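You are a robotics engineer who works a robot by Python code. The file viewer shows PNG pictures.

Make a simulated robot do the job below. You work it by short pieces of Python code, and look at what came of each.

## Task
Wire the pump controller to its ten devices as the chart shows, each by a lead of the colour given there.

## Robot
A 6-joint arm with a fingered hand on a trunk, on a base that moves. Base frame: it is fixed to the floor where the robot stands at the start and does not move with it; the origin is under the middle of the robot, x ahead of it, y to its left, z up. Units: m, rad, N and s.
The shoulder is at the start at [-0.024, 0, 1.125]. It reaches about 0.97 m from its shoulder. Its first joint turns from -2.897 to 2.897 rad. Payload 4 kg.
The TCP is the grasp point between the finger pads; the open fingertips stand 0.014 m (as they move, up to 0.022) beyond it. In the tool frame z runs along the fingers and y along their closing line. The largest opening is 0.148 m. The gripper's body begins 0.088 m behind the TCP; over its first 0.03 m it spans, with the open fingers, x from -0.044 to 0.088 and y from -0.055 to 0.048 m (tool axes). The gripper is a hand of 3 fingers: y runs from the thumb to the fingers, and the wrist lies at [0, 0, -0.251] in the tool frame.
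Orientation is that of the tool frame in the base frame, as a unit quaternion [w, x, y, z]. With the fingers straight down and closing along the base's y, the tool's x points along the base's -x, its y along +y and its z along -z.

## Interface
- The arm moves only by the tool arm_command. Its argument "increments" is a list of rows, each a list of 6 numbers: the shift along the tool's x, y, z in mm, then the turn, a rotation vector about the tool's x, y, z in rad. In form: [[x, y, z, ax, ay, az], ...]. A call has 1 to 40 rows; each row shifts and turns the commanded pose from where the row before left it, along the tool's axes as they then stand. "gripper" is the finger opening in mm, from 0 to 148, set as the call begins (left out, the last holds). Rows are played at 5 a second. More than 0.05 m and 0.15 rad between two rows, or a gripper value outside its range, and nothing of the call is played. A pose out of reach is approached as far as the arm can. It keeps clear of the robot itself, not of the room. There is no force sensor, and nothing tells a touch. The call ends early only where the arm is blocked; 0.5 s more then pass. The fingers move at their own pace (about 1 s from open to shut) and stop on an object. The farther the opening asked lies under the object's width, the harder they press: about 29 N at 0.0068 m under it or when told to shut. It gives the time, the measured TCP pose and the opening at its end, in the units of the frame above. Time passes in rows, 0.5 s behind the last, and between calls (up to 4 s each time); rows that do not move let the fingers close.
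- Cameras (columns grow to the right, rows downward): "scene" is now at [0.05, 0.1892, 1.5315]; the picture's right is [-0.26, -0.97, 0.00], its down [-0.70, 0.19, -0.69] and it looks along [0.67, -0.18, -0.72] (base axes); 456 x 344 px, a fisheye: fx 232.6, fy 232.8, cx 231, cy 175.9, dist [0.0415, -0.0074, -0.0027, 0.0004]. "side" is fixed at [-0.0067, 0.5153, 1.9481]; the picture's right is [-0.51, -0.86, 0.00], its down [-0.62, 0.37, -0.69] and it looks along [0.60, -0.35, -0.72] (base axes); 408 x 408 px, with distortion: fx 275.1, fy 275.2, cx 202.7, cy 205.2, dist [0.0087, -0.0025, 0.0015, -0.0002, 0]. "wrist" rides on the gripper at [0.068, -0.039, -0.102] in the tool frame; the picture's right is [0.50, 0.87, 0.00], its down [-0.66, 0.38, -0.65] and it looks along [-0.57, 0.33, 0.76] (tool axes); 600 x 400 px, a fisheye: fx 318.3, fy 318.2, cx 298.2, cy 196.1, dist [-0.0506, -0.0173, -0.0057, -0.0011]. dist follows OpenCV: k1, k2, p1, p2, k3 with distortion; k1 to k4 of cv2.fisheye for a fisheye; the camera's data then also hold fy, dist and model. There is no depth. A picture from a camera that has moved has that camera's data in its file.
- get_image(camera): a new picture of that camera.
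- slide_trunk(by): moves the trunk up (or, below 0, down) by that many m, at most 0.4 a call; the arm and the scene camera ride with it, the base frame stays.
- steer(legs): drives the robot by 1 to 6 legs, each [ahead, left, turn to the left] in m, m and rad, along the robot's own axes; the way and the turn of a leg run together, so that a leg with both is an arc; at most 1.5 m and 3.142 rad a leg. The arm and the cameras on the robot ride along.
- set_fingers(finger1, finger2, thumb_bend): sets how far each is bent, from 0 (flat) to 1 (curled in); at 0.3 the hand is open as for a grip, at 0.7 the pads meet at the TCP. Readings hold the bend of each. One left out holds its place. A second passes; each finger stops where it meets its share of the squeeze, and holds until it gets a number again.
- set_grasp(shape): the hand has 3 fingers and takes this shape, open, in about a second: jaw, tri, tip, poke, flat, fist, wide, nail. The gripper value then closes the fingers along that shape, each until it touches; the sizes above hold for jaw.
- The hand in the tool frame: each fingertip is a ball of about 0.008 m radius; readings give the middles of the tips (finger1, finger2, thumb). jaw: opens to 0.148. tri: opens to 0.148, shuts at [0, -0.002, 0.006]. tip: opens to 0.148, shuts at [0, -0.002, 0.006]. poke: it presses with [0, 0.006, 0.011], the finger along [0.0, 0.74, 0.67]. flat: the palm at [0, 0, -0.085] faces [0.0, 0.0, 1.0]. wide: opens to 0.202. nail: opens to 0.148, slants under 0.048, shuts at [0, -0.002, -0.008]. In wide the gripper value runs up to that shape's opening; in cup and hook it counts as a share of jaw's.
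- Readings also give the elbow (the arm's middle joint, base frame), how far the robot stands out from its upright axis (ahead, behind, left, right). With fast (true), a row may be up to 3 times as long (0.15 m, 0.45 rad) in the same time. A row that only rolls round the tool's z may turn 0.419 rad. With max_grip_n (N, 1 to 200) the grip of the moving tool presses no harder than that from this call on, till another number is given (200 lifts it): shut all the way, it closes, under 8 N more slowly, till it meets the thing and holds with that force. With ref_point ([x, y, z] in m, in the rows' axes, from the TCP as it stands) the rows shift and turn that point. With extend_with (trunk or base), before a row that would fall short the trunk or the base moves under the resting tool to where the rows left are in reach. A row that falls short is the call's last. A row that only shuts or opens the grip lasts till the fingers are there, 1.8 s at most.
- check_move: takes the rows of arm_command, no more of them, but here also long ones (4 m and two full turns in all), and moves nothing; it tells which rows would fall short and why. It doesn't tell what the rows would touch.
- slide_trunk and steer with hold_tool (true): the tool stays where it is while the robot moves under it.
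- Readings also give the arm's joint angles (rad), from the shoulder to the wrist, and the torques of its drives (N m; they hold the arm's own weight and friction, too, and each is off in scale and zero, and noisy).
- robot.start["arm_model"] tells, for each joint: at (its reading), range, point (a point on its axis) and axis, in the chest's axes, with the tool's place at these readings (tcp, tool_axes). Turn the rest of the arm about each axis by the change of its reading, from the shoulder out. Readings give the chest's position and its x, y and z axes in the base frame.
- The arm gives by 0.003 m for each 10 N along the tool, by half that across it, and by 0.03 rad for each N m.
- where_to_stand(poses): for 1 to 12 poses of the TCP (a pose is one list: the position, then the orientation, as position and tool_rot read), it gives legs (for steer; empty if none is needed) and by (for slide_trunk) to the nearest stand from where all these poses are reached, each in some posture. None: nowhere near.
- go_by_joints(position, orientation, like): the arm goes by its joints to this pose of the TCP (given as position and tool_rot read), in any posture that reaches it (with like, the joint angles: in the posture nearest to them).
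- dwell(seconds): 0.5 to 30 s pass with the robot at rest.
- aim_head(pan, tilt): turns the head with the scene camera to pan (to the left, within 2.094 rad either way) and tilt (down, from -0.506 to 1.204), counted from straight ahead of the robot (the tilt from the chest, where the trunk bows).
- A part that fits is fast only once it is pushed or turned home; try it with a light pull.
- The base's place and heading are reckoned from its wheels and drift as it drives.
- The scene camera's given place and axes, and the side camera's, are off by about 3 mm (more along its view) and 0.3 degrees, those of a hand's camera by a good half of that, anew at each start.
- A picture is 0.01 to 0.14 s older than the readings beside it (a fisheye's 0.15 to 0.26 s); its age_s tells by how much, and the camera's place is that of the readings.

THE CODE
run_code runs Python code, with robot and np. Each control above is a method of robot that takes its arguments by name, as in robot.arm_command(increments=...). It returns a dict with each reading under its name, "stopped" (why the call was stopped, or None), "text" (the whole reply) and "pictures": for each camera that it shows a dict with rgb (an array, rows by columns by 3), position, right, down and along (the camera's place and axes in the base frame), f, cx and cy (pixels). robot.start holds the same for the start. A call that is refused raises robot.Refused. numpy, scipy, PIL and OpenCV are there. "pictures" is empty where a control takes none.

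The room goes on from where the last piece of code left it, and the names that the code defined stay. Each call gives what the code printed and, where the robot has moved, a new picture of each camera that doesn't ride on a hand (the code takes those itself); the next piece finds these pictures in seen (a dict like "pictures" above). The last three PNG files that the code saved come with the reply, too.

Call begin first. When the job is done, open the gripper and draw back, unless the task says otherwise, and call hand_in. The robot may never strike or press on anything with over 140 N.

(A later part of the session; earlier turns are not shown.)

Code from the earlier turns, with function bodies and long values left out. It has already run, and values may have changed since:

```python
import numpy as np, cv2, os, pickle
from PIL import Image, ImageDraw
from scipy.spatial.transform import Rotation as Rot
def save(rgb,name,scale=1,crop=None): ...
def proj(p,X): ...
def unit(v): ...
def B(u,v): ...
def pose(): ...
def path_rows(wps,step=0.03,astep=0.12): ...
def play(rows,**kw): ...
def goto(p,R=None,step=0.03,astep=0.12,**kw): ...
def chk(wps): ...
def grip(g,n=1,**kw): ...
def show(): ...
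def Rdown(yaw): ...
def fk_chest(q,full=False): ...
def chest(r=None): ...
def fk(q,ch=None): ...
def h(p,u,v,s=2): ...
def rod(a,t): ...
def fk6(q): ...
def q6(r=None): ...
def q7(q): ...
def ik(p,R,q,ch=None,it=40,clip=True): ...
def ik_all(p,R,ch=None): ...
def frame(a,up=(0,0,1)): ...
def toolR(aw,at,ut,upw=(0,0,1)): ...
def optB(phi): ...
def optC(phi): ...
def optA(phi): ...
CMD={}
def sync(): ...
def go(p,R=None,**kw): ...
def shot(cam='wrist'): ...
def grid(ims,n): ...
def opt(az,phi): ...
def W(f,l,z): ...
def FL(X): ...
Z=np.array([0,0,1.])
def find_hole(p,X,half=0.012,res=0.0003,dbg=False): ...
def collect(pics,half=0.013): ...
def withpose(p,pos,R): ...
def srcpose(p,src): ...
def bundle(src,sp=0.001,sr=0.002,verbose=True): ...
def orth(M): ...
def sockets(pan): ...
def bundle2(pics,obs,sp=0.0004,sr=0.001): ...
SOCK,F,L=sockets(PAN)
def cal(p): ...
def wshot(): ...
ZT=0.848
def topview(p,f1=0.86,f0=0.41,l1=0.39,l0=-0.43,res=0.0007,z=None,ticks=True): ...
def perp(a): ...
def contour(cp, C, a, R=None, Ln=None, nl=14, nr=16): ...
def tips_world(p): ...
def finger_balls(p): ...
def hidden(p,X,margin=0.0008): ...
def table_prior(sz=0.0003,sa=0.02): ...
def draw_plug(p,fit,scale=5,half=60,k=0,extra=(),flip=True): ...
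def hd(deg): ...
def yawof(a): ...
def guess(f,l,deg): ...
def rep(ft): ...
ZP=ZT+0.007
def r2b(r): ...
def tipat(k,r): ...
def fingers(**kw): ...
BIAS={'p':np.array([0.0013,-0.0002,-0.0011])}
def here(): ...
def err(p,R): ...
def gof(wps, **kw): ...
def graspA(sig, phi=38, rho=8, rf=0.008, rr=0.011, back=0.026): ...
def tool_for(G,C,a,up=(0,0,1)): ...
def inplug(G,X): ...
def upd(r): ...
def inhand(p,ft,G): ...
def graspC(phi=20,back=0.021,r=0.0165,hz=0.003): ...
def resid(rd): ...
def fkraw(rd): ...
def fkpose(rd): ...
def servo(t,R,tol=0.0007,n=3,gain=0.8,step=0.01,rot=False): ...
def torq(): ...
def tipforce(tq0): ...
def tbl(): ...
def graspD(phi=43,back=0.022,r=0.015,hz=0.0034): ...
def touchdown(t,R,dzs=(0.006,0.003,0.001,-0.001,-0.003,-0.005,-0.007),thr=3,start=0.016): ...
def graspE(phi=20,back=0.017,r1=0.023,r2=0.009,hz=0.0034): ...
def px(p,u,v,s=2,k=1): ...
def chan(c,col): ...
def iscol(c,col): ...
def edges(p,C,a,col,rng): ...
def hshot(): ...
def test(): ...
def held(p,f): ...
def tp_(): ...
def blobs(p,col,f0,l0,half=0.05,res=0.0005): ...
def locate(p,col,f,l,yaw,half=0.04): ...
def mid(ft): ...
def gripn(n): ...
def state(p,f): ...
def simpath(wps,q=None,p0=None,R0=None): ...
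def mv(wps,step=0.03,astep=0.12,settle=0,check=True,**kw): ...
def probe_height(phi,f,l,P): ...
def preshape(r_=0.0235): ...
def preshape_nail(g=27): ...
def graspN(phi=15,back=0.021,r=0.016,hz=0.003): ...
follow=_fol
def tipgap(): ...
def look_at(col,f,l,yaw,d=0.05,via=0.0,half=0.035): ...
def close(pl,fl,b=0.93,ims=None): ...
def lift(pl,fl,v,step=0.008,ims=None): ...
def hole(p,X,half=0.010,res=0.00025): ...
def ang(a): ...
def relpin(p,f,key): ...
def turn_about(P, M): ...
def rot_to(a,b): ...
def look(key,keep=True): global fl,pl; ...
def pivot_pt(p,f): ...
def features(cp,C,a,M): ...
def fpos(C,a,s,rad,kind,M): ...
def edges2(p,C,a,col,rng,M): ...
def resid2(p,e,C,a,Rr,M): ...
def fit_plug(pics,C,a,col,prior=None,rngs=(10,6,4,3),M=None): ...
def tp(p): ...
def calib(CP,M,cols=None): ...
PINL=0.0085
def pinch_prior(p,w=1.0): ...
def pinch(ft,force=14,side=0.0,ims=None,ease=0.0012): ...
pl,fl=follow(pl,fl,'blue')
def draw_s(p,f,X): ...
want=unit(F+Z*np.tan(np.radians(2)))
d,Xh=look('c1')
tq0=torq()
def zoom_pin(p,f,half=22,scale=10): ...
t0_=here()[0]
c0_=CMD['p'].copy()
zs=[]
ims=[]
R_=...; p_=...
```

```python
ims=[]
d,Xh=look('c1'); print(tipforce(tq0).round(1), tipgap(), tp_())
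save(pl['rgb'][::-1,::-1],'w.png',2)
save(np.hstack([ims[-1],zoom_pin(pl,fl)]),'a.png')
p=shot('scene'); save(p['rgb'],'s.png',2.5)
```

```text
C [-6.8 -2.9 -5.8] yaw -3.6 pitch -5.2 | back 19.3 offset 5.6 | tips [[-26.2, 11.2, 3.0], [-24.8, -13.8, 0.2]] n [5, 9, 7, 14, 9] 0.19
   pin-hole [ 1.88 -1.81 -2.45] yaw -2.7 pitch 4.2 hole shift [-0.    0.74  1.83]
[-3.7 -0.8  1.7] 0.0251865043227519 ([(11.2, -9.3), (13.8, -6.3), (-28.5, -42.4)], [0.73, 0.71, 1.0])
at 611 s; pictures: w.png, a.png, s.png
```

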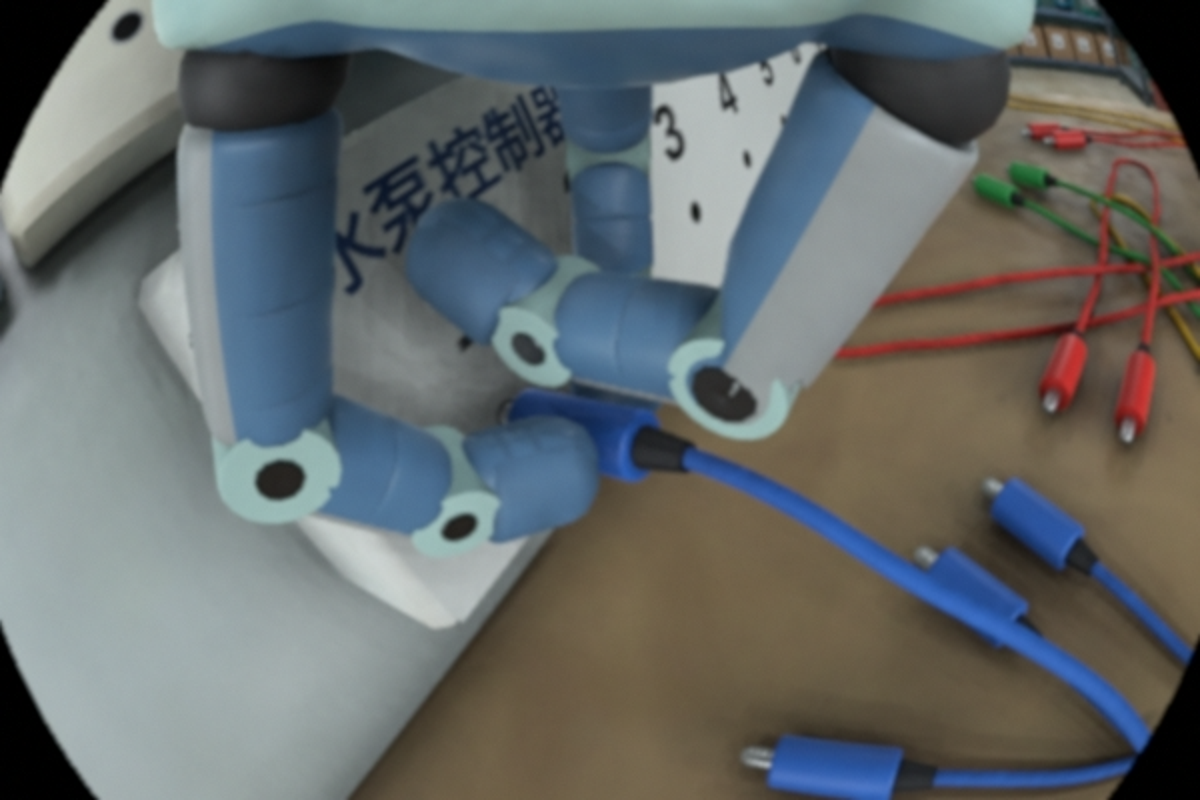

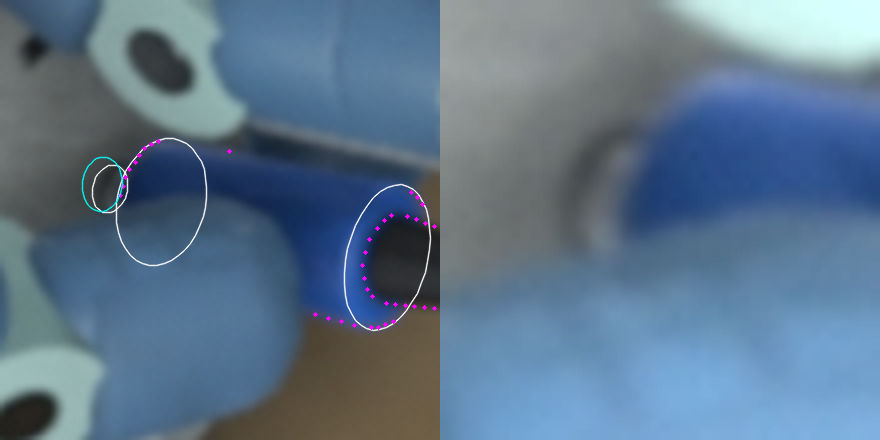

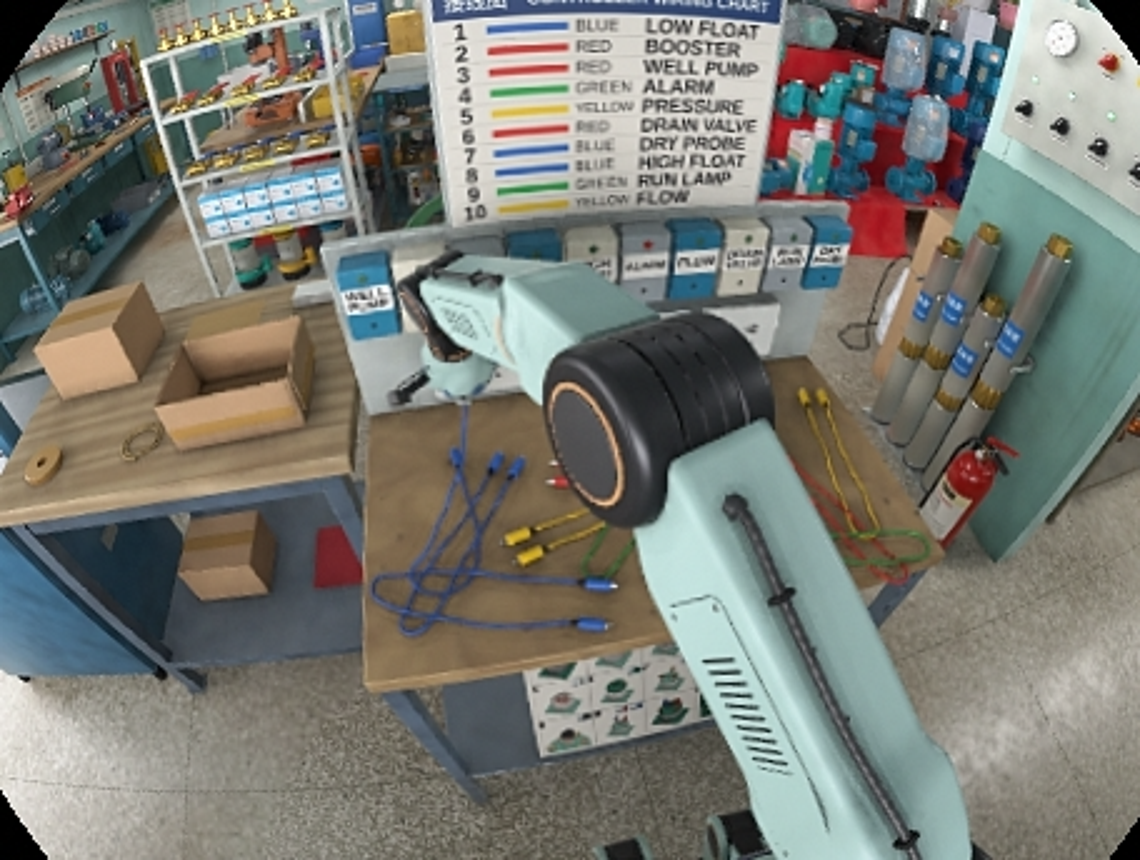

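```python
ims=[]
for i in range(4):
    go(CMD['p']+F*0.0015+(Z*0.0005 if i<2 else 0),step=0.002,settle=1)
    f=tipforce(tq0); print(i,'force',f.round(1),'gap %.1f'%(tipgap()*1000),FL(here()[0])*1000)
    pl,fl=follow(pl,fl,'blue'); state(pl,fl); print('   tip',FL(fl['C']+fl['a']*PINL-SOCK['c1'])*1000,ang(fl['a']))
    ims.append(draw_plug(pl,fl,3,55))
    if tipgap()<0.0225 or abs(fl['a'][2])>0.17: break
save(np.hstack(ims),'a.png'); save(pl['rgb'][::-1,::-1],'w.png',2)
```

```text
0 force [-7.3 -1.   1.7] gap 25.2 [814.1962 208.2596 928.9987]
   C [-7.2 -2.7 -5.7] yaw -3.3 pitch -5.3 | back 19.0 offset 5.5 | tips [[-26.2, 11.2, 3.0], [-24.8, -13.8, 0.2]] n [6, 10, 7, 13, 9] 0.16
   tip [ 2.7484 -0.3499  0.8618] yaw -2.4 pitch 4.2
1 force [-8.5 -1.1  2.4] gap 24.9 [815.1673 207.9657 928.5568]
   C [-7.9 -2.8 -6.1] yaw -3.4 pitch -6.6 | back 18.6 offset 5.5 | tips [[-26.7, 10.9, 2.9], [-24.8, -13.8, 0.2]] n [6, 7, 7, 13, 9] 0.19
   tip [ 3.0644 -0.7914 -0.366 ] yaw -2.5 pitch 2.8
2 force [-9.  -1.1  2.2] gap 24.9 [816.1433 208.1781 929.6204]
   C [-9.3 -2.8 -6.6] yaw -2.9 pitch -8.2 | back 17.5 offset 5.7 | tips [[-26.7, 10.9, 2.9], [-24.8, -13.8, 0.2]] n [8, 9, 8, 14, 9] 0.21
   tip [ 2.746  -0.5335 -0.2404] yaw -2.1 pitch 1.2
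3 force [-8.3 -1.7  2.4] gap 24.9 [817.9581 208.8889 928.9388]
   C [-10.9  -2.5  -5.9] yaw -2.8 pitch -7.2 | back 15.7 offset 5.5 | tips [[-26.7, 10.9, 2.9], [-24.8, -13.8, 0.2]] n [9, 6, 8, 14, 9] 0.20
   tip [ 2.8796  0.3926 -0.4007] yaw -2.0 pitch 2.1
at 613 s; pictures: scene, side, a.png, w.png
```

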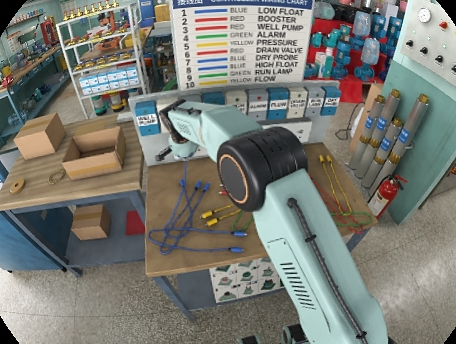

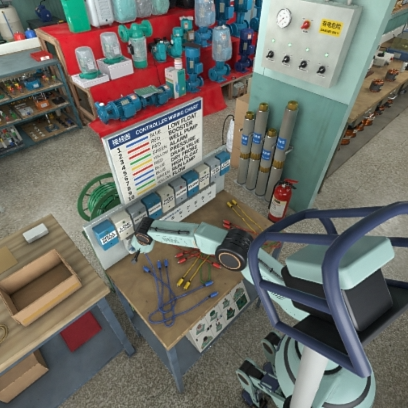

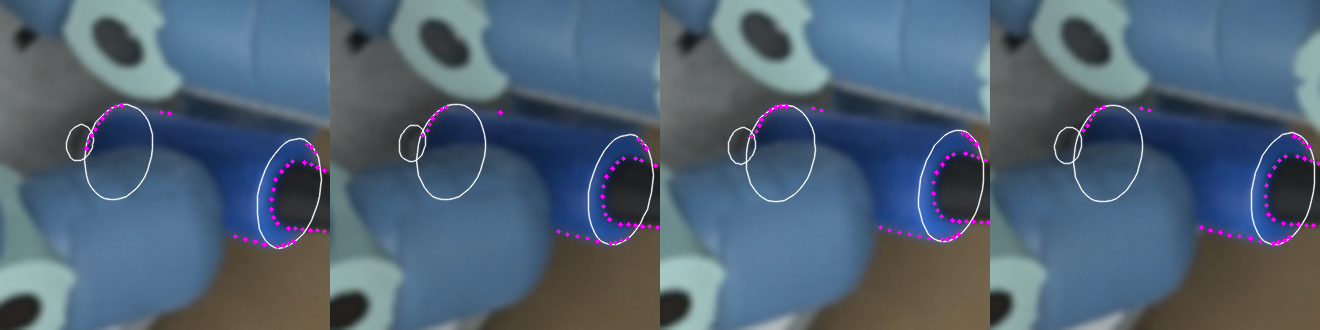

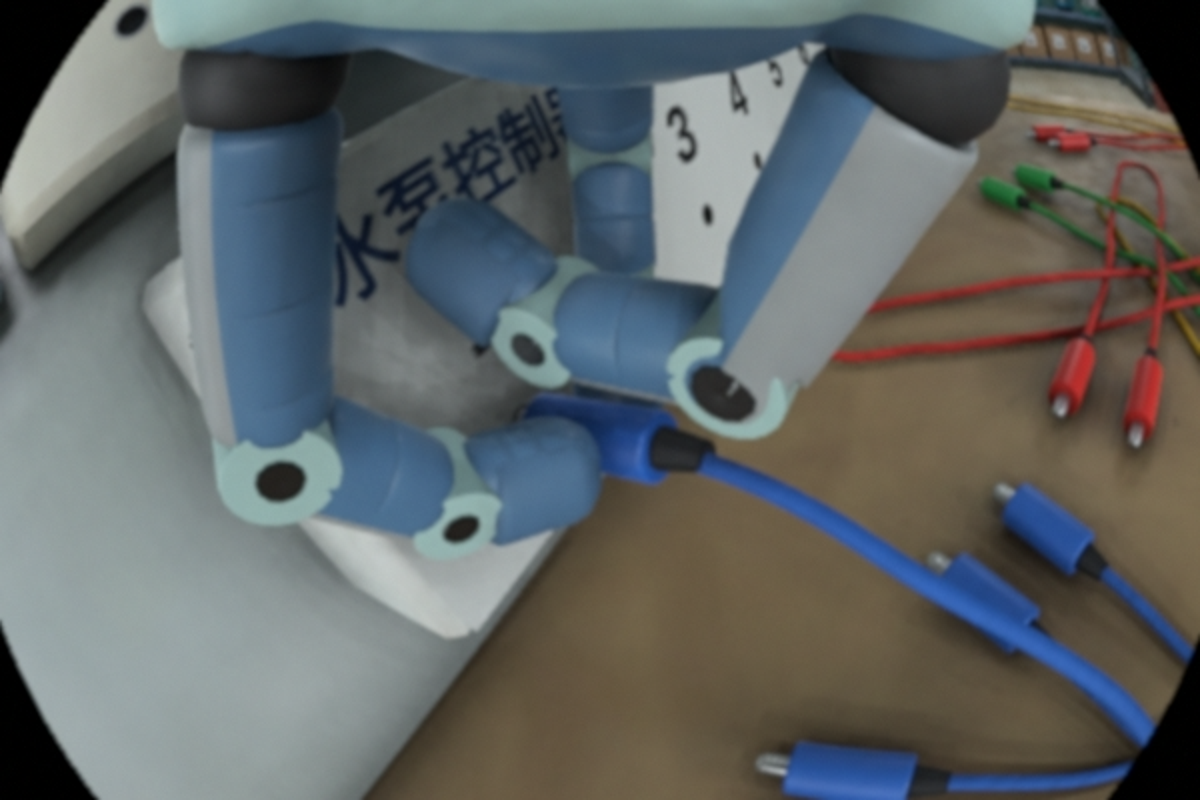

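```python
ims=[]
def stat(key,tag=''):
    global pl,fl
    f=tipforce(tq0); pl,fl=follow(pl,fl,fl['col']); 
    m=tips_world(pl)[:2].mean(0); v=m-fl['C']; b=-(v@fl['a']); off=np.linalg.norm(v+b*fl['a'])
    print(tag,'F',f.round(1),'gap %.1f'%(tipgap()*1000),'tool',(FL(here()[0]-SOCK[key])*1000).round(1),'tip',(FL(fl['C']+fl['a']*PINL-SOCK[key])*1000).round(1),ang(fl['a']),'back %.1f off %.1f'%(b*1000,off*1000),fl['kinds'])
    return f
for i in range(5):
    go(CMD['p']-F*0.0015,step=0.002,settle=1)
    f=stat('c1',i); ims.append(zoom_pin(pl,fl,20,6))
    if f[0]>2.5 or (fl['C']+fl['a']*PINL-SOCK['c1'])@F<0.0012: break
save(np.hstack(ims),'a.png')
```

```text
0 F [-5.6 -1.4  2.2] gap 25.1 tool [-21.    2.9  -3.1] tip [ 2.1 -0.1  1.1] yaw -2.9 pitch 3.3 back 14.9 off 5.5 [10, 7, 8, 14, 9]
1 F [-4.3 -1.7  2.3] gap 25.1 tool [-21.9   2.5  -4. ] tip [ 1.9 -0.4 -0.2] yaw -2.7 pitch 2.7 back 15.6 off 5.6 [9, 6, 8, 14, 9]
2 F [-0.9 -1.1  1.9] gap 25.4 tool [-24.2   2.3  -5.6] tip [ 1.7 -0.3 -0.8] yaw -1.8 pitch 4.9 back 15.8 off 5.4 [8, 6, 8, 14, 9]
3 F [-4.7 -0.9  2. ] gap 25.4 tool [-25.3   2.1  -4.3] tip [ 0.6 -0.4  0.1] yaw -1.8 pitch 4.1 back 15.9 off 5.5 [11, 9, 8, 14, 9]
at 616 s; pictures: scene, side, a.png
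```

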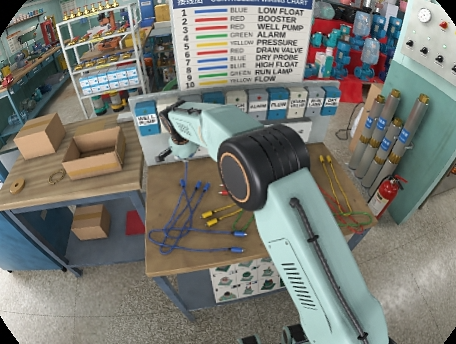

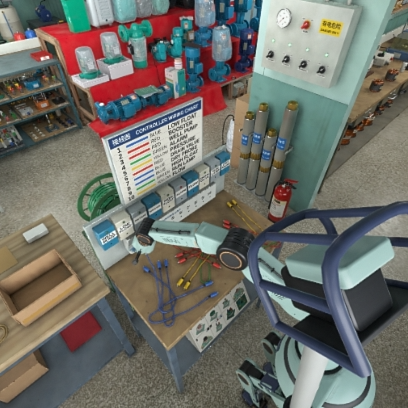

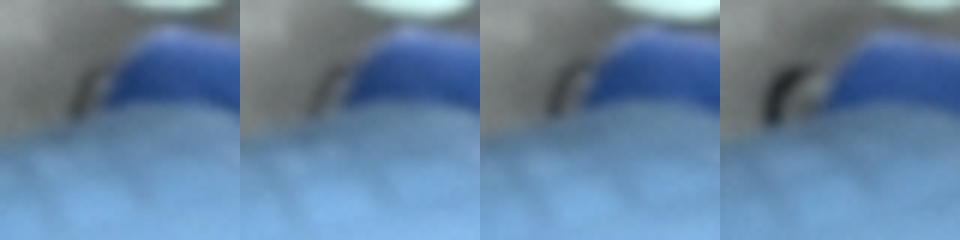

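```python
ims=[]
go(CMD['p']-F*0.006,step=0.003); go(CMD['p']+L*0.006,step=0.003); go(CMD['p']+F*0.002,step=0.002,settle=1)
tq0=torq(); stat('c1','free')
for i in range(6):
    go(CMD['p']+F*0.0012,step=0.002,settle=1)
    f=stat('c1',i); ims.append(zoom_pin(pl,fl,20,6))
    if f[0]<-4: break
save(np.hstack(ims),'a.png')
```

```text
free F [0. 0. 0.] gap 25.4 tool [-29.3   8.3  -4.2] tip [-3.7  6.1  1.6] yaw -1.2 pitch 7.0 back 15.4 off 5.3 [8, 7, 8, 14, 9]
0 F [ 0.6  0.  -0.3] gap 25.4 tool [-29.2   8.   -4.1] tip [-3.4  6.1  1.5] yaw -0.7 pitch 6.9 back 15.5 off 5.4 [10, 9, 8, 14, 9]
1 F [ 1.3 -0.1 -0.8] gap 25.4 tool [-28.    9.   -4.5] tip [-2.2  6.8  1. ] yaw -0.9 pitch 6.9 back 15.6 off 5.6 [11, 9, 8, 14, 9]
2 F [-1.1 -0.1  0.4] gap 25.4 tool [-26.2   8.3  -5.3] tip [-0.6  5.8  0.3] yaw -1.6 pitch 6.8 back 15.4 off 5.4 [8, 7, 8, 14, 9]
3 F [-0.7  0.5 -0.8] gap 25.0 tool [-25.4   8.5  -4.4] tip [0.1 6.5 1.4] yaw -1.0 pitch 7.3 back 16.1 off 5.5 [10, 8, 8, 14, 9]
4 F [-3.1  0.   0.1] gap 24.9 tool [-25.4   8.4  -4.8] tip [-0.5  6.4  0.9] yaw -0.7 pitch 7.2 back 15.9 off 5.4 [9, 7, 8, 14, 9]
5 F [-5.  -0.3  0.4] gap 25.0 tool [-22.9   7.7  -3.7] tip [0.6 5.5 1.7] yaw -1.2 pitch 7.3 back 15.2 off 5.1 [9, 5, 8, 14, 9]
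at 623 s; pictures: scene, side, a.png
```

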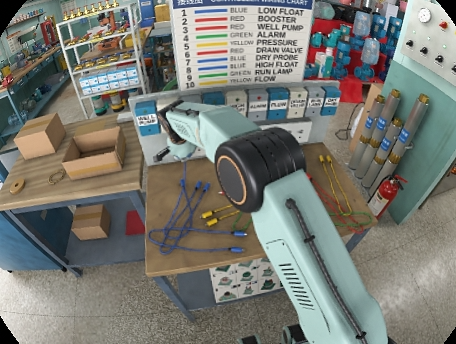

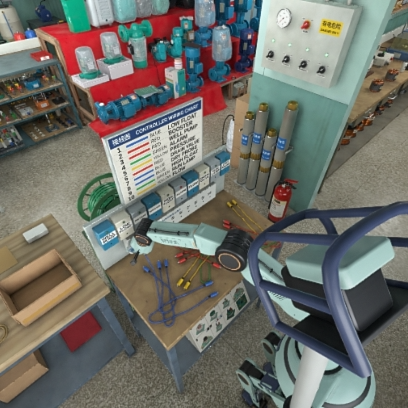

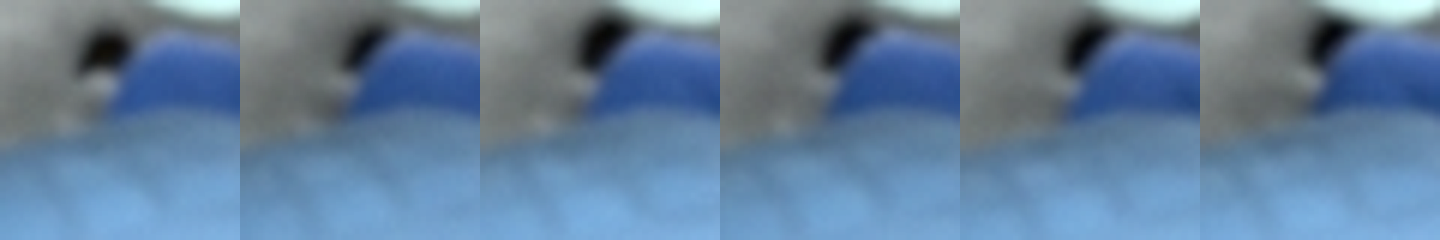

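```python
ims=[]
go(CMD['p']-F*0.008,step=0.003); go(CMD['p']-L*0.0063-Z*0.0012,step=0.003); go(CMD['p']+F*0.003,step=0.002,settle=1)
tq0=torq(); stat('c1','free')
for i in range(7):
    go(CMD['p']+F*0.0012,step=0.002,settle=1)
    f=stat('c1',i); 
    if f[0]<-3.5: break
ims.append(zoom_pin(pl,fl,20,6))
for v in (Z*0.0015,Z*0.0015,L*0.0015,-L*0.0015,-L*0.0015,L*0.0015):
    go(CMD['p']+v+F*0.0002,step=0.002,settle=1); f=stat('c1',FL(v)*1000); ims.append(zoom_pin(pl,fl,20,6))
save(np.hstack(ims),'a.png')
```

```text
free F [0. 0. 0.] gap 24.3 tool [-27.1   1.5  -5.2] tip [-2.9 -0.9  0.5] yaw -1.2 pitch 8.2 back 14.2 off 5.8 [9, 6, 8, 14, 9]
0 F [ 0.2  0.5 -0.3] gap 24.3 tool [-26.7   2.1  -6. ] tip [-2.6 -0.3 -0.3] yaw -1.1 pitch 8.3 back 14.2 off 5.8 [10, 6, 8, 14, 9]
1 F [-0.2  0.5 -0. ] gap 24.3 tool [-25.4   1.5  -4.9] tip [-1.2 -0.8  0.8] yaw -0.9 pitch 8.5 back 14.3 off 5.9 [9, 6, 8, 14, 9]
2 F [ 0.4  0.1 -1.2] gap 24.3 tool [-24.4   2.8  -5.3] tip [-0.2  0.4  0.5] yaw -1.1 pitch 8.4 back 14.2 off 5.8 [11, 7, 8, 14, 9]
3 F [-1.8  0.8 -0.6] gap 24.3 tool [-23.5   2.4  -5.2] tip [ 0.4 -0.1 -0.1] yaw -1.7 pitch 6.6 back 14.1 off 5.7 [9, 5, 8, 14, 9]
4 F [-2.1  0.8 -1.1] gap 25.3 tool [-22.    1.3  -5.5] tip [ 1.6 -1.2 -0.4] yaw -2.0 pitch 6.4 back 13.7 off 5.6 [11, 7, 8, 14, 9]
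5 F [-3.2  0.4 -0.7] gap 25.2 tool [-21.2   2.   -6. ] tip [ 1.7 -0.1 -0.2] yaw -1.1 pitch 8.4 back 13.9 off 5.6 [10, 5, 8, 14, 9]
6 F [-2.3  0.3 -1.3] gap 25.2 tool [-20.5   2.   -6.6] tip [ 1.8 -0.4 -0.5] yaw -1.7 pitch 9.5 back 13.3 off 5.6 [13, 6, 8, 14, 9]
[0.  0.  1.5] F [-2.2  0.5 -2. ] gap 25.2 tool [-19.7   1.9  -4.6] tip [ 2.  -0.4  0.2] yaw -1.1 pitch 6.8 back 12.8 off 5.8 [13, 5, 8, 14, 9]
[0.  0.  1.5] F [-2.2  0.5 -1.9] gap 25.2 tool [-19.9   2.4  -3.3] tip [1.8 0.8 0.5] yaw -0.1 pitch 3.6 back 13.0 off 5.5 [12, 6, 8, 14, 9]
[-0.   1.5  0. ] F [-3.  -0.8 -1.1] gap 25.2 tool [-19.2   3.5  -2.4] tip [1.9 1.6 0.7] yaw -1.5 pitch 1.4 back 12.5 off 5.4 [13, 6, 8, 13, 9]
[ 0.  -1.5 -0. ] F [-1.2  1.3 -1.5] gap 25.2 tool [-18.9   2.4  -3. ] tip [ 2.4 -0.6  0.1] yaw -3.8 pitch 2.1 back 12.8 off 5.7 [12, 6, 8, 13, 9]
[ 0.  -1.5 -0. ] F [-2.4  1.1 -1.4] gap 25.2 tool [-19.    0.9  -2.5] tip [ 2.3 -0.4  0.8] yaw 0.3 pitch 2.1 back 12.7 off 5.4 [13, 5, 8, 14, 9]
[-0.   1.5  0. ] F [-1.7 -0.  -1.5] gap 25.2 tool [-18.8   2.6  -2.7] tip [2.3 1.4 0.7] yaw 0.3 pitch 2.1 back 12.5 off 5.4 [13, 5, 8, 14, 9]
at 632 s; pictures: scene, side, a.png
```

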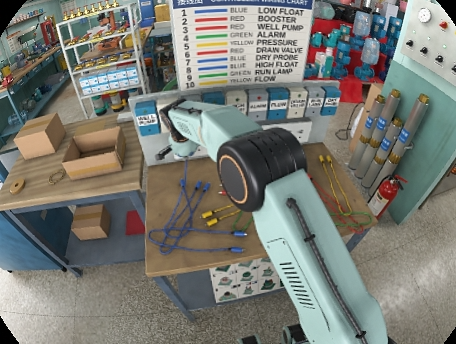

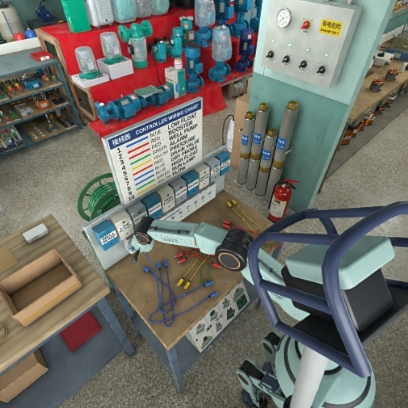

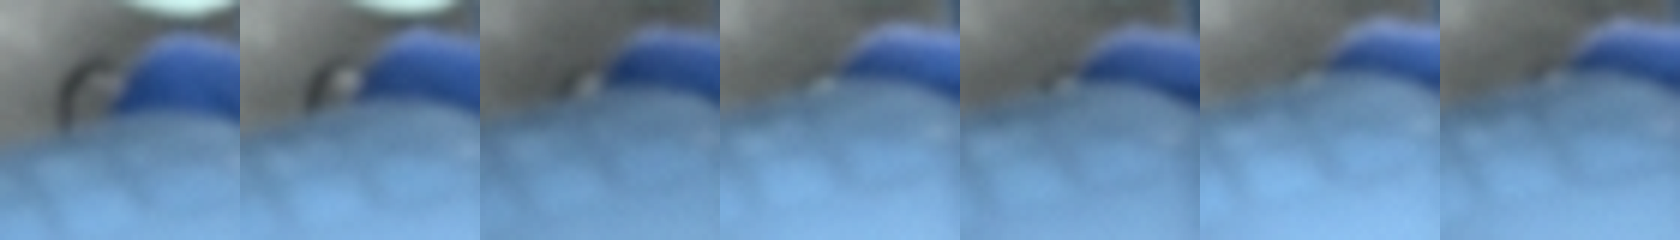

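```python
import inspect
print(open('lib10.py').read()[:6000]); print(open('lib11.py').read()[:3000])
go(CMD['p']-F*0.012,step=0.004); go(CMD['p']-F*0.05,step=0.012,settle=2)
f=stat('c1','out')
save(pl['rgb'][::-1,::-1],'w.png',2)
```

```text
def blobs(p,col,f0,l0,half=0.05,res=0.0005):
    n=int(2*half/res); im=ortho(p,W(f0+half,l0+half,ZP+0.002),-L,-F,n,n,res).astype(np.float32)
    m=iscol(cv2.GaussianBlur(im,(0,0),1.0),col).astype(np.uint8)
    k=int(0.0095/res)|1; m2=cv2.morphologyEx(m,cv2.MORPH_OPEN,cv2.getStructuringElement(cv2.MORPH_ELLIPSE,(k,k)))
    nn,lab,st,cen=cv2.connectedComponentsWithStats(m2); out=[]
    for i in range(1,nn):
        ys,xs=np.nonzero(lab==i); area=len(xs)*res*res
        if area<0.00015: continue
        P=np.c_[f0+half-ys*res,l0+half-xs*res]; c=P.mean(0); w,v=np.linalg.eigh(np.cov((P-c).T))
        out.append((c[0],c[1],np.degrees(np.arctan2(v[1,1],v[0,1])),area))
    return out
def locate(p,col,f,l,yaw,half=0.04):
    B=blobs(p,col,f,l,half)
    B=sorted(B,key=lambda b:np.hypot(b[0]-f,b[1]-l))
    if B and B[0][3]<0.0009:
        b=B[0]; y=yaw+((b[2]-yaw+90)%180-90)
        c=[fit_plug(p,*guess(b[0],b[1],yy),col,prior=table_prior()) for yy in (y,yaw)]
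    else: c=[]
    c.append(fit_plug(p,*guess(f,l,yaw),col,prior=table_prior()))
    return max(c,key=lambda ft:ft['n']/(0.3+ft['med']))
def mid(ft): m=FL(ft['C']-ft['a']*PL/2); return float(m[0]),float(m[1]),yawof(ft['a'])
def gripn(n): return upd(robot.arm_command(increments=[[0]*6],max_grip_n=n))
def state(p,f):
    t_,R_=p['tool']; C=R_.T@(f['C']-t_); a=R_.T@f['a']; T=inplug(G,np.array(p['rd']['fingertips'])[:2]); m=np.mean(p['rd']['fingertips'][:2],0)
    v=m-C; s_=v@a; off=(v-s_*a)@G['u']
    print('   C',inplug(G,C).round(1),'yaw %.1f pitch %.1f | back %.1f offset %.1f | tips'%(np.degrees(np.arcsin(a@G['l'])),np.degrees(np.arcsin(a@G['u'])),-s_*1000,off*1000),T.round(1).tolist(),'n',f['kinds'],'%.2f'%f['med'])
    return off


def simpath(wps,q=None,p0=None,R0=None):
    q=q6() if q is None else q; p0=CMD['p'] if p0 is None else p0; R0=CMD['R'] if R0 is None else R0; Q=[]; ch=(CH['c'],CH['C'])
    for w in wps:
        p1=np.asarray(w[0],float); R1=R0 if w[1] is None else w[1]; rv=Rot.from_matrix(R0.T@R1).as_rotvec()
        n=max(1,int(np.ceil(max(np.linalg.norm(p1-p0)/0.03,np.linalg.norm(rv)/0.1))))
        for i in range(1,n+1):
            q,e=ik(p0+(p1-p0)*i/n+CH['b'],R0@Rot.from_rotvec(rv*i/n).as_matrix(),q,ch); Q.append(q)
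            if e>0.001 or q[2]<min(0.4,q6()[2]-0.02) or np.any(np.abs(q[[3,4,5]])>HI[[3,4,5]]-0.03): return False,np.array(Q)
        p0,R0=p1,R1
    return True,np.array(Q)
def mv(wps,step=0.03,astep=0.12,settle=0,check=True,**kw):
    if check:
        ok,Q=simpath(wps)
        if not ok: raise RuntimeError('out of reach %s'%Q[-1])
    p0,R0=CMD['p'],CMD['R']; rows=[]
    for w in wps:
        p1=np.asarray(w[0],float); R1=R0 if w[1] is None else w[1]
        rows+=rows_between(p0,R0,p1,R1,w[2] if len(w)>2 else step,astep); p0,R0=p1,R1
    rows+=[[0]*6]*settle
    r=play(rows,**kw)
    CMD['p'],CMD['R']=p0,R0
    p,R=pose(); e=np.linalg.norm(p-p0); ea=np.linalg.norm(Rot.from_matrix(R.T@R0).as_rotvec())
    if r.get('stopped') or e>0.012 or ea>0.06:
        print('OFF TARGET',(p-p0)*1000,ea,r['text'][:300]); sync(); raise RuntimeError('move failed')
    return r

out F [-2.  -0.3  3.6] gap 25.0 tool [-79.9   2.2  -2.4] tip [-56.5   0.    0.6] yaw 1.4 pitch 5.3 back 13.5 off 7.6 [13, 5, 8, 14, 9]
at 635 s; pictures: scene, side, w.png
```

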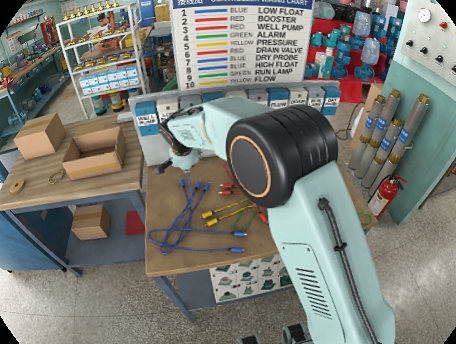

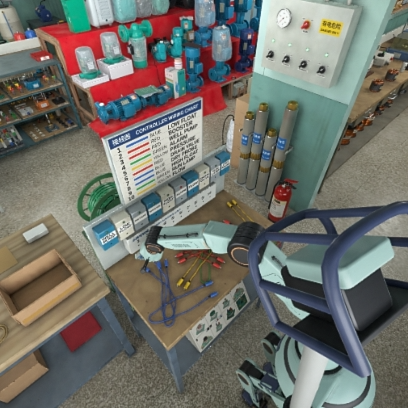

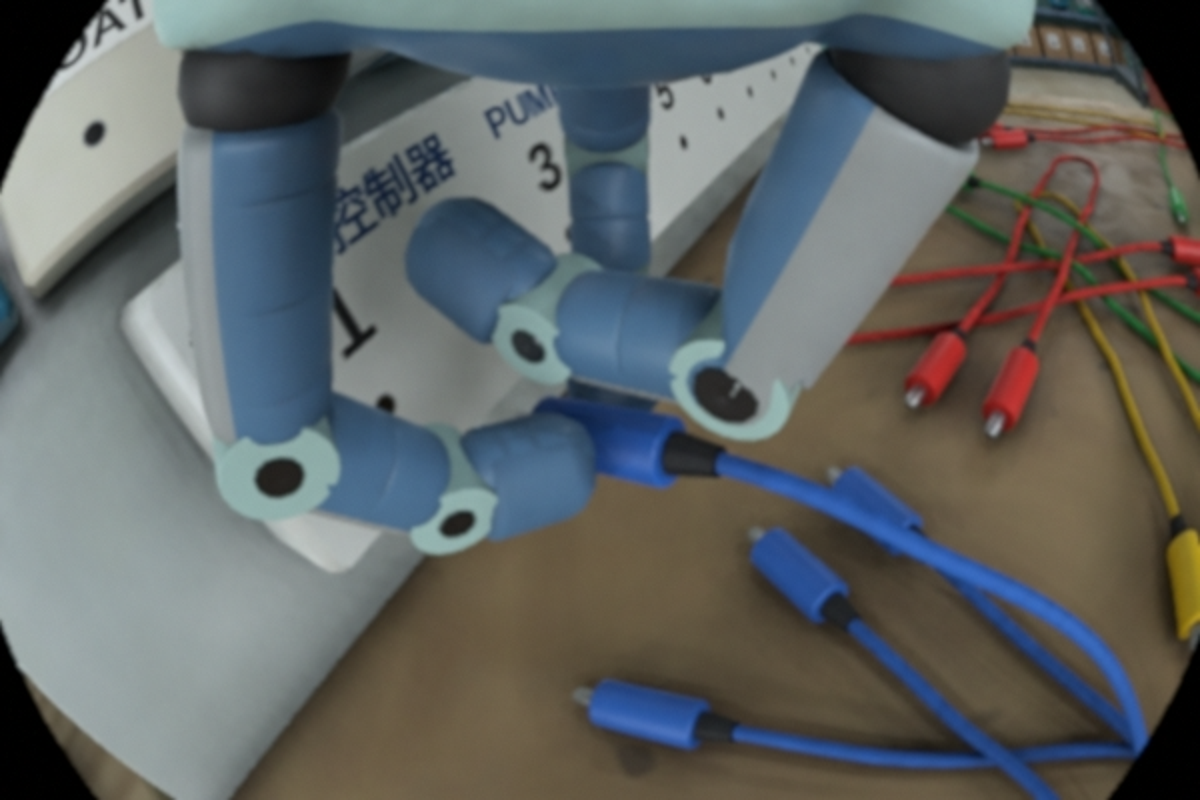

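```python
H=held(pl,fl)
a=hd(0); Ct=W(0.745,0.305,ZP+0.004)
t,R=tool_for(H,Ct,a)
print(simpath([(t+Z*0.05-BIAS['p'],R),(t-BIAS['p'],R)])[0])
gof([(t+Z*0.05,R,0.015),(t+Z*0.008,R,0.01)],settle=1)
tq0=torq()
for i in range(5):
    go(CMD['p']-Z*0.003,step=0.003); f=tipforce(tq0); zt=tips_world(hshot())[:2,2]-ZT; print(f.round(1),zt*1000)
    if zt.min()<0.0135: break
pl,fl=follow(pl,fl,'blue'); rep(fl)
go(CMD['p']+Z*0.0,step=0.003)
fingers(finger1=0.66,finger2=0.66); print(tp_())
go(CMD['p']+Z*0.03,step=0.01,settle=1)
p=wshot(); save(p['rgb'][::-1,::-1],'w.png',2)
```

```text
True
[ 1.1  0.4 -0.5] [23.4493 18.8048]
[ 0.7  0.3 -0.4] [20.0809 15.4311]
[-0.   0.2 -0.5] [16.5962 11.9805]
  plug mid [0.7295 0.303  0.8561] yaw 2.3 pitch 1.9 n 42 [14, 5, 8, 6, 9] med 0.12 []
([(15.7, 1.5), (17.5, 1.7), (-28.2, -38.2)], [0.68, 0.67, 1.0])
at 642 s; pictures: scene, side, w.png
```

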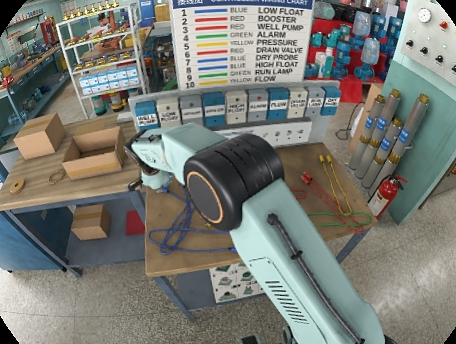

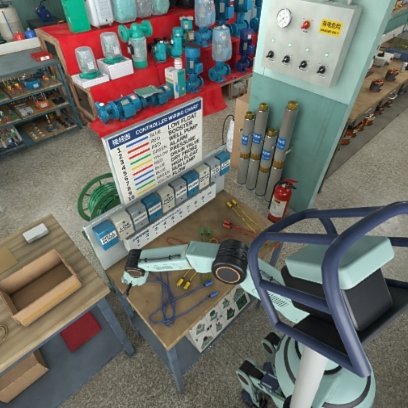

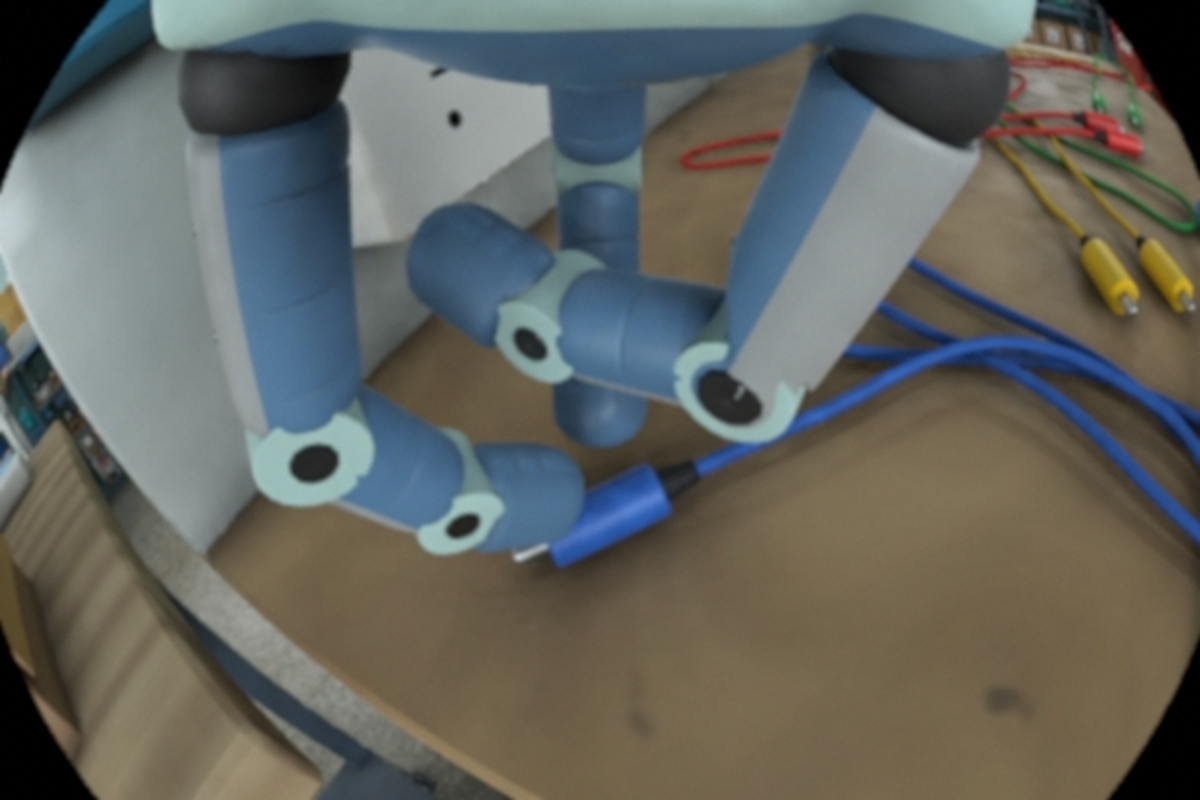

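```python
s=open('lib12.py').read(); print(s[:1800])
ft=locate(p,'blue',0.73,0.315,40); rep(ft)
go(CMD['p']+Z*0.03-L*0.02,step=0.015)
preshape_nail(24)
G=graspN(phi=12,back=0.0375,r=0.012,hz=0.002)
for yw in (mid(ft)[2],):
    t,R=tool_for(G,ft['C'],hd(yw)); print(simpath([(t+Z*0.05,R),(t,R)]))
```

```text
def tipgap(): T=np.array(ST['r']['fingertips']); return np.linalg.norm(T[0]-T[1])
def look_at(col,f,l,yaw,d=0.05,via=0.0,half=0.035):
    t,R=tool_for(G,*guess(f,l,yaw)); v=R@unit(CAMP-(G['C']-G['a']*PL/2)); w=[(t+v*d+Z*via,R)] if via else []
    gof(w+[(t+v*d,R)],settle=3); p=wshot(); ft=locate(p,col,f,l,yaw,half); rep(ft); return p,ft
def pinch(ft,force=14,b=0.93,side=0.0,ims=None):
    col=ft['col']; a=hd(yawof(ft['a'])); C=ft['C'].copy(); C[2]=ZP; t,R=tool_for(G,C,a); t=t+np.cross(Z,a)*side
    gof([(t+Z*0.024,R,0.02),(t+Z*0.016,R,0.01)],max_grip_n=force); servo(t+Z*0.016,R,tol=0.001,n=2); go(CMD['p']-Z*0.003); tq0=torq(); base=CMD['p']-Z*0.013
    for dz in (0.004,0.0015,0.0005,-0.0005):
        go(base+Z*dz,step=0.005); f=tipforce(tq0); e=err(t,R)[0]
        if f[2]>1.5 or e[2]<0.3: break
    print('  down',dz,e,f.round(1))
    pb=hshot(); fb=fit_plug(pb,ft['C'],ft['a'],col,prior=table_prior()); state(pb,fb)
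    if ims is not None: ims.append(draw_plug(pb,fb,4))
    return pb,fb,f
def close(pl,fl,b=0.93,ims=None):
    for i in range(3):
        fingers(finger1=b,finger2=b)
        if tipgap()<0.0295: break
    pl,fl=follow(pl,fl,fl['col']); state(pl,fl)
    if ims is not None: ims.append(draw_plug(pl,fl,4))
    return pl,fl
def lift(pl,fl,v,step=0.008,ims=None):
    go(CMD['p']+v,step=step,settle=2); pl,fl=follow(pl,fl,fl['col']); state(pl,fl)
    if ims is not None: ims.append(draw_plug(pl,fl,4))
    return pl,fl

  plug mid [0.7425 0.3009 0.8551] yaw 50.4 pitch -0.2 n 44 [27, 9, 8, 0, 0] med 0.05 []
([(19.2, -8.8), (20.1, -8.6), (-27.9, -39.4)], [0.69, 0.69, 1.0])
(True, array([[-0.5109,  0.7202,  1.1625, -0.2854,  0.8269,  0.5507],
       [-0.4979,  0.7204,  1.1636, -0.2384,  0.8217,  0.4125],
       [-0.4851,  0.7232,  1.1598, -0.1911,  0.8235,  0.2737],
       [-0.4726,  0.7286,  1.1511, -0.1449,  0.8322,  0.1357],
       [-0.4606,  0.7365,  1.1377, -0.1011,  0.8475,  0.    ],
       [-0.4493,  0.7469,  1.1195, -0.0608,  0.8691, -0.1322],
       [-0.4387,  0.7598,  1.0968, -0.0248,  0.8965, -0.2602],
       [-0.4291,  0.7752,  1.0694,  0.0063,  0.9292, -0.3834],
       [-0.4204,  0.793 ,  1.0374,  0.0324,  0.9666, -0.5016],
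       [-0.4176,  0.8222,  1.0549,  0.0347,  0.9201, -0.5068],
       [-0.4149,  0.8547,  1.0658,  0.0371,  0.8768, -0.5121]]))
at 652 s; pictures: scene, side
```

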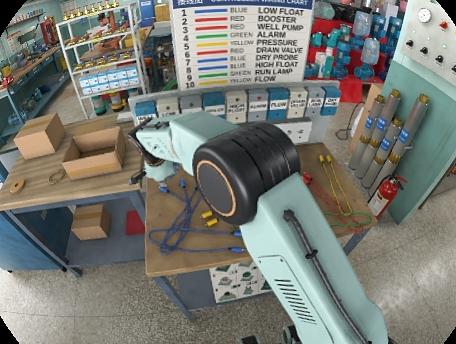

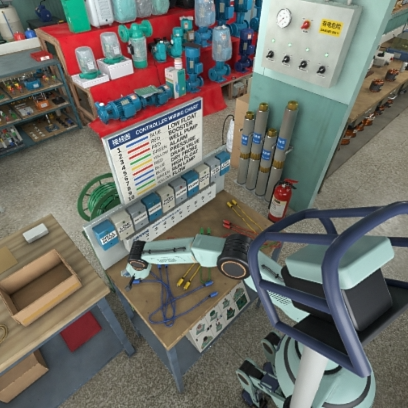

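```python
ims=[]
p,ft=look_at('blue',*mid(ft))
pl,fl,f=pinch(ft,force=20,ims=ims); print(tp_())
save(np.hstack(ims),'a.png'); save(pl['rgb'][::-1,::-1],'w.png',2)
```

```text
plug mid [0.7433 0.3024 0.855 ] yaw 49.4 pitch -1.1 n 65 [30, 20, 2, 4, 9] med 0.15 []
  down [(0.003, 3.2, -1.2), (0.001, 1.6, -0.4), (0.0, 0.6, -1.0), (-0.001, -0.1, 0.7), (-0.002, -0.6, 3.3)] [ 0.  -0.3 -1.3] [1.7 1.6 1.4]
   C [-1.9  0.9  1.1] yaw 0.4 pitch -0.6 | back 31.3 offset 2.6 | tips [[-33.2, 17.3, 4.0], [-33.0, -17.1, 4.1]] n [17, 20, 2, 3, 8] 0.16
([(20.3, -9.1), (20.2, -9.1), (-27.1, -41.4)], [0.69, 0.69, 1.0])
at 660 s; pictures: scene, side, a.png, w.png
```

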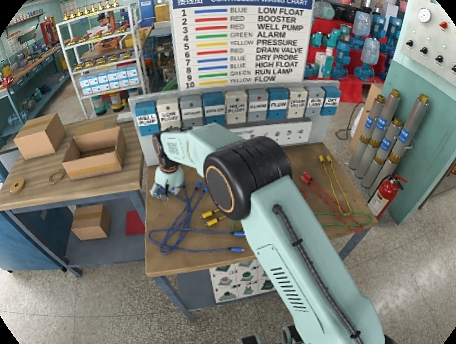

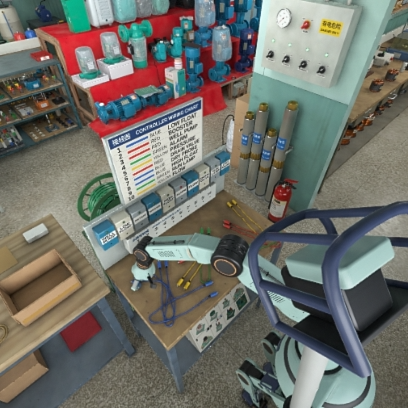

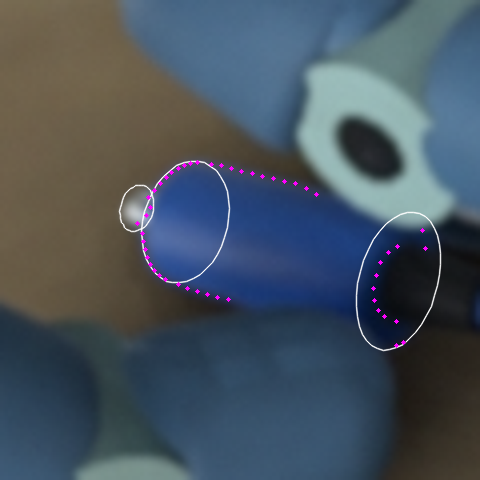

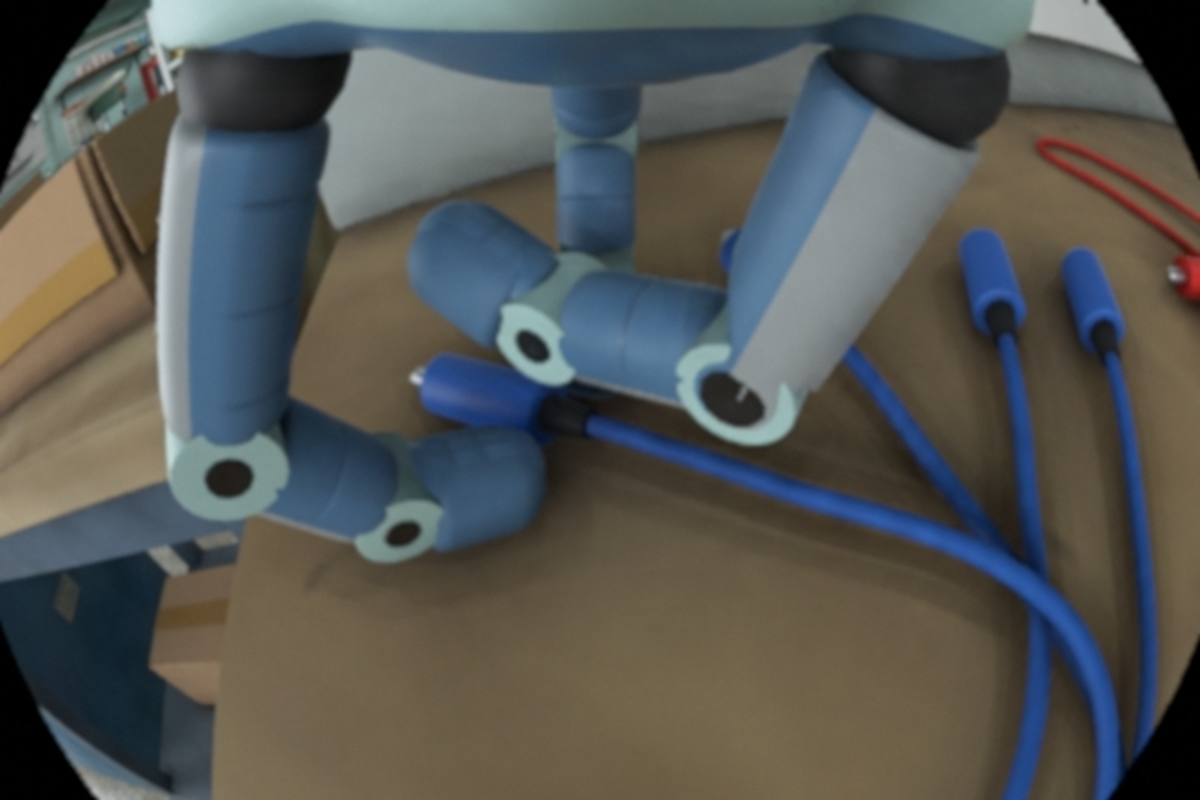

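```python
ims=[]
go(CMD['p']-fl['a']*0.001+Z*0.0004)
for i in range(3):
    fingers(finger1=0.95,finger2=0.95); print(tp_(),tipgap())
    if tipgap()<0.024: break
pl,fl=follow(pl,fl,'blue'); state(pl,fl); ims.append(draw_plug(pl,fl,4))
pl,fl=lift(pl,fl,Z*0.02,ims=ims); print(tp_(),tipgap(),ang(fl['a']))
save(np.hstack(ims),'a.png'); save(pl['rgb'][::-1,::-1],'w.png',2)
```

```text
([(15.1, -7.7), (14.8, -7.0), (-27.1, -41.5)], [0.71, 0.71, 1.0]) 0.025109958183955623
([(12.1, -4.7), (11.6, -5.3), (-28.0, -39.7)], [0.72, 0.72, 1.0]) 0.020411026431808862
   C [-0.2 -0.1 -3.4] yaw -1.4 pitch 0.2 | back 36.7 offset 2.6 | tips [[-36.7, 10.4, -1.2], [-37.1, -10.0, -0.7]] n [11, 19, 0, 7, 2] 0.20
   C [47.9  4.2 13.2] yaw 3.0 pitch 12.4 | back 86.9 offset 2.9 | tips [[-37.9, 9.7, -3.1], [-37.2, -10.0, -2.0]] n [0, 0, 0, 0, 0] 9.00
([(10.7, -3.1), (11.4, -4.0), (-28.9, -41.0)], [0.72, 0.72, 1.0]) 0.019741073932286465 yaw 52.5 pitch 12.3
at 664 s; pictures: scene, side, a.png, w.png
```

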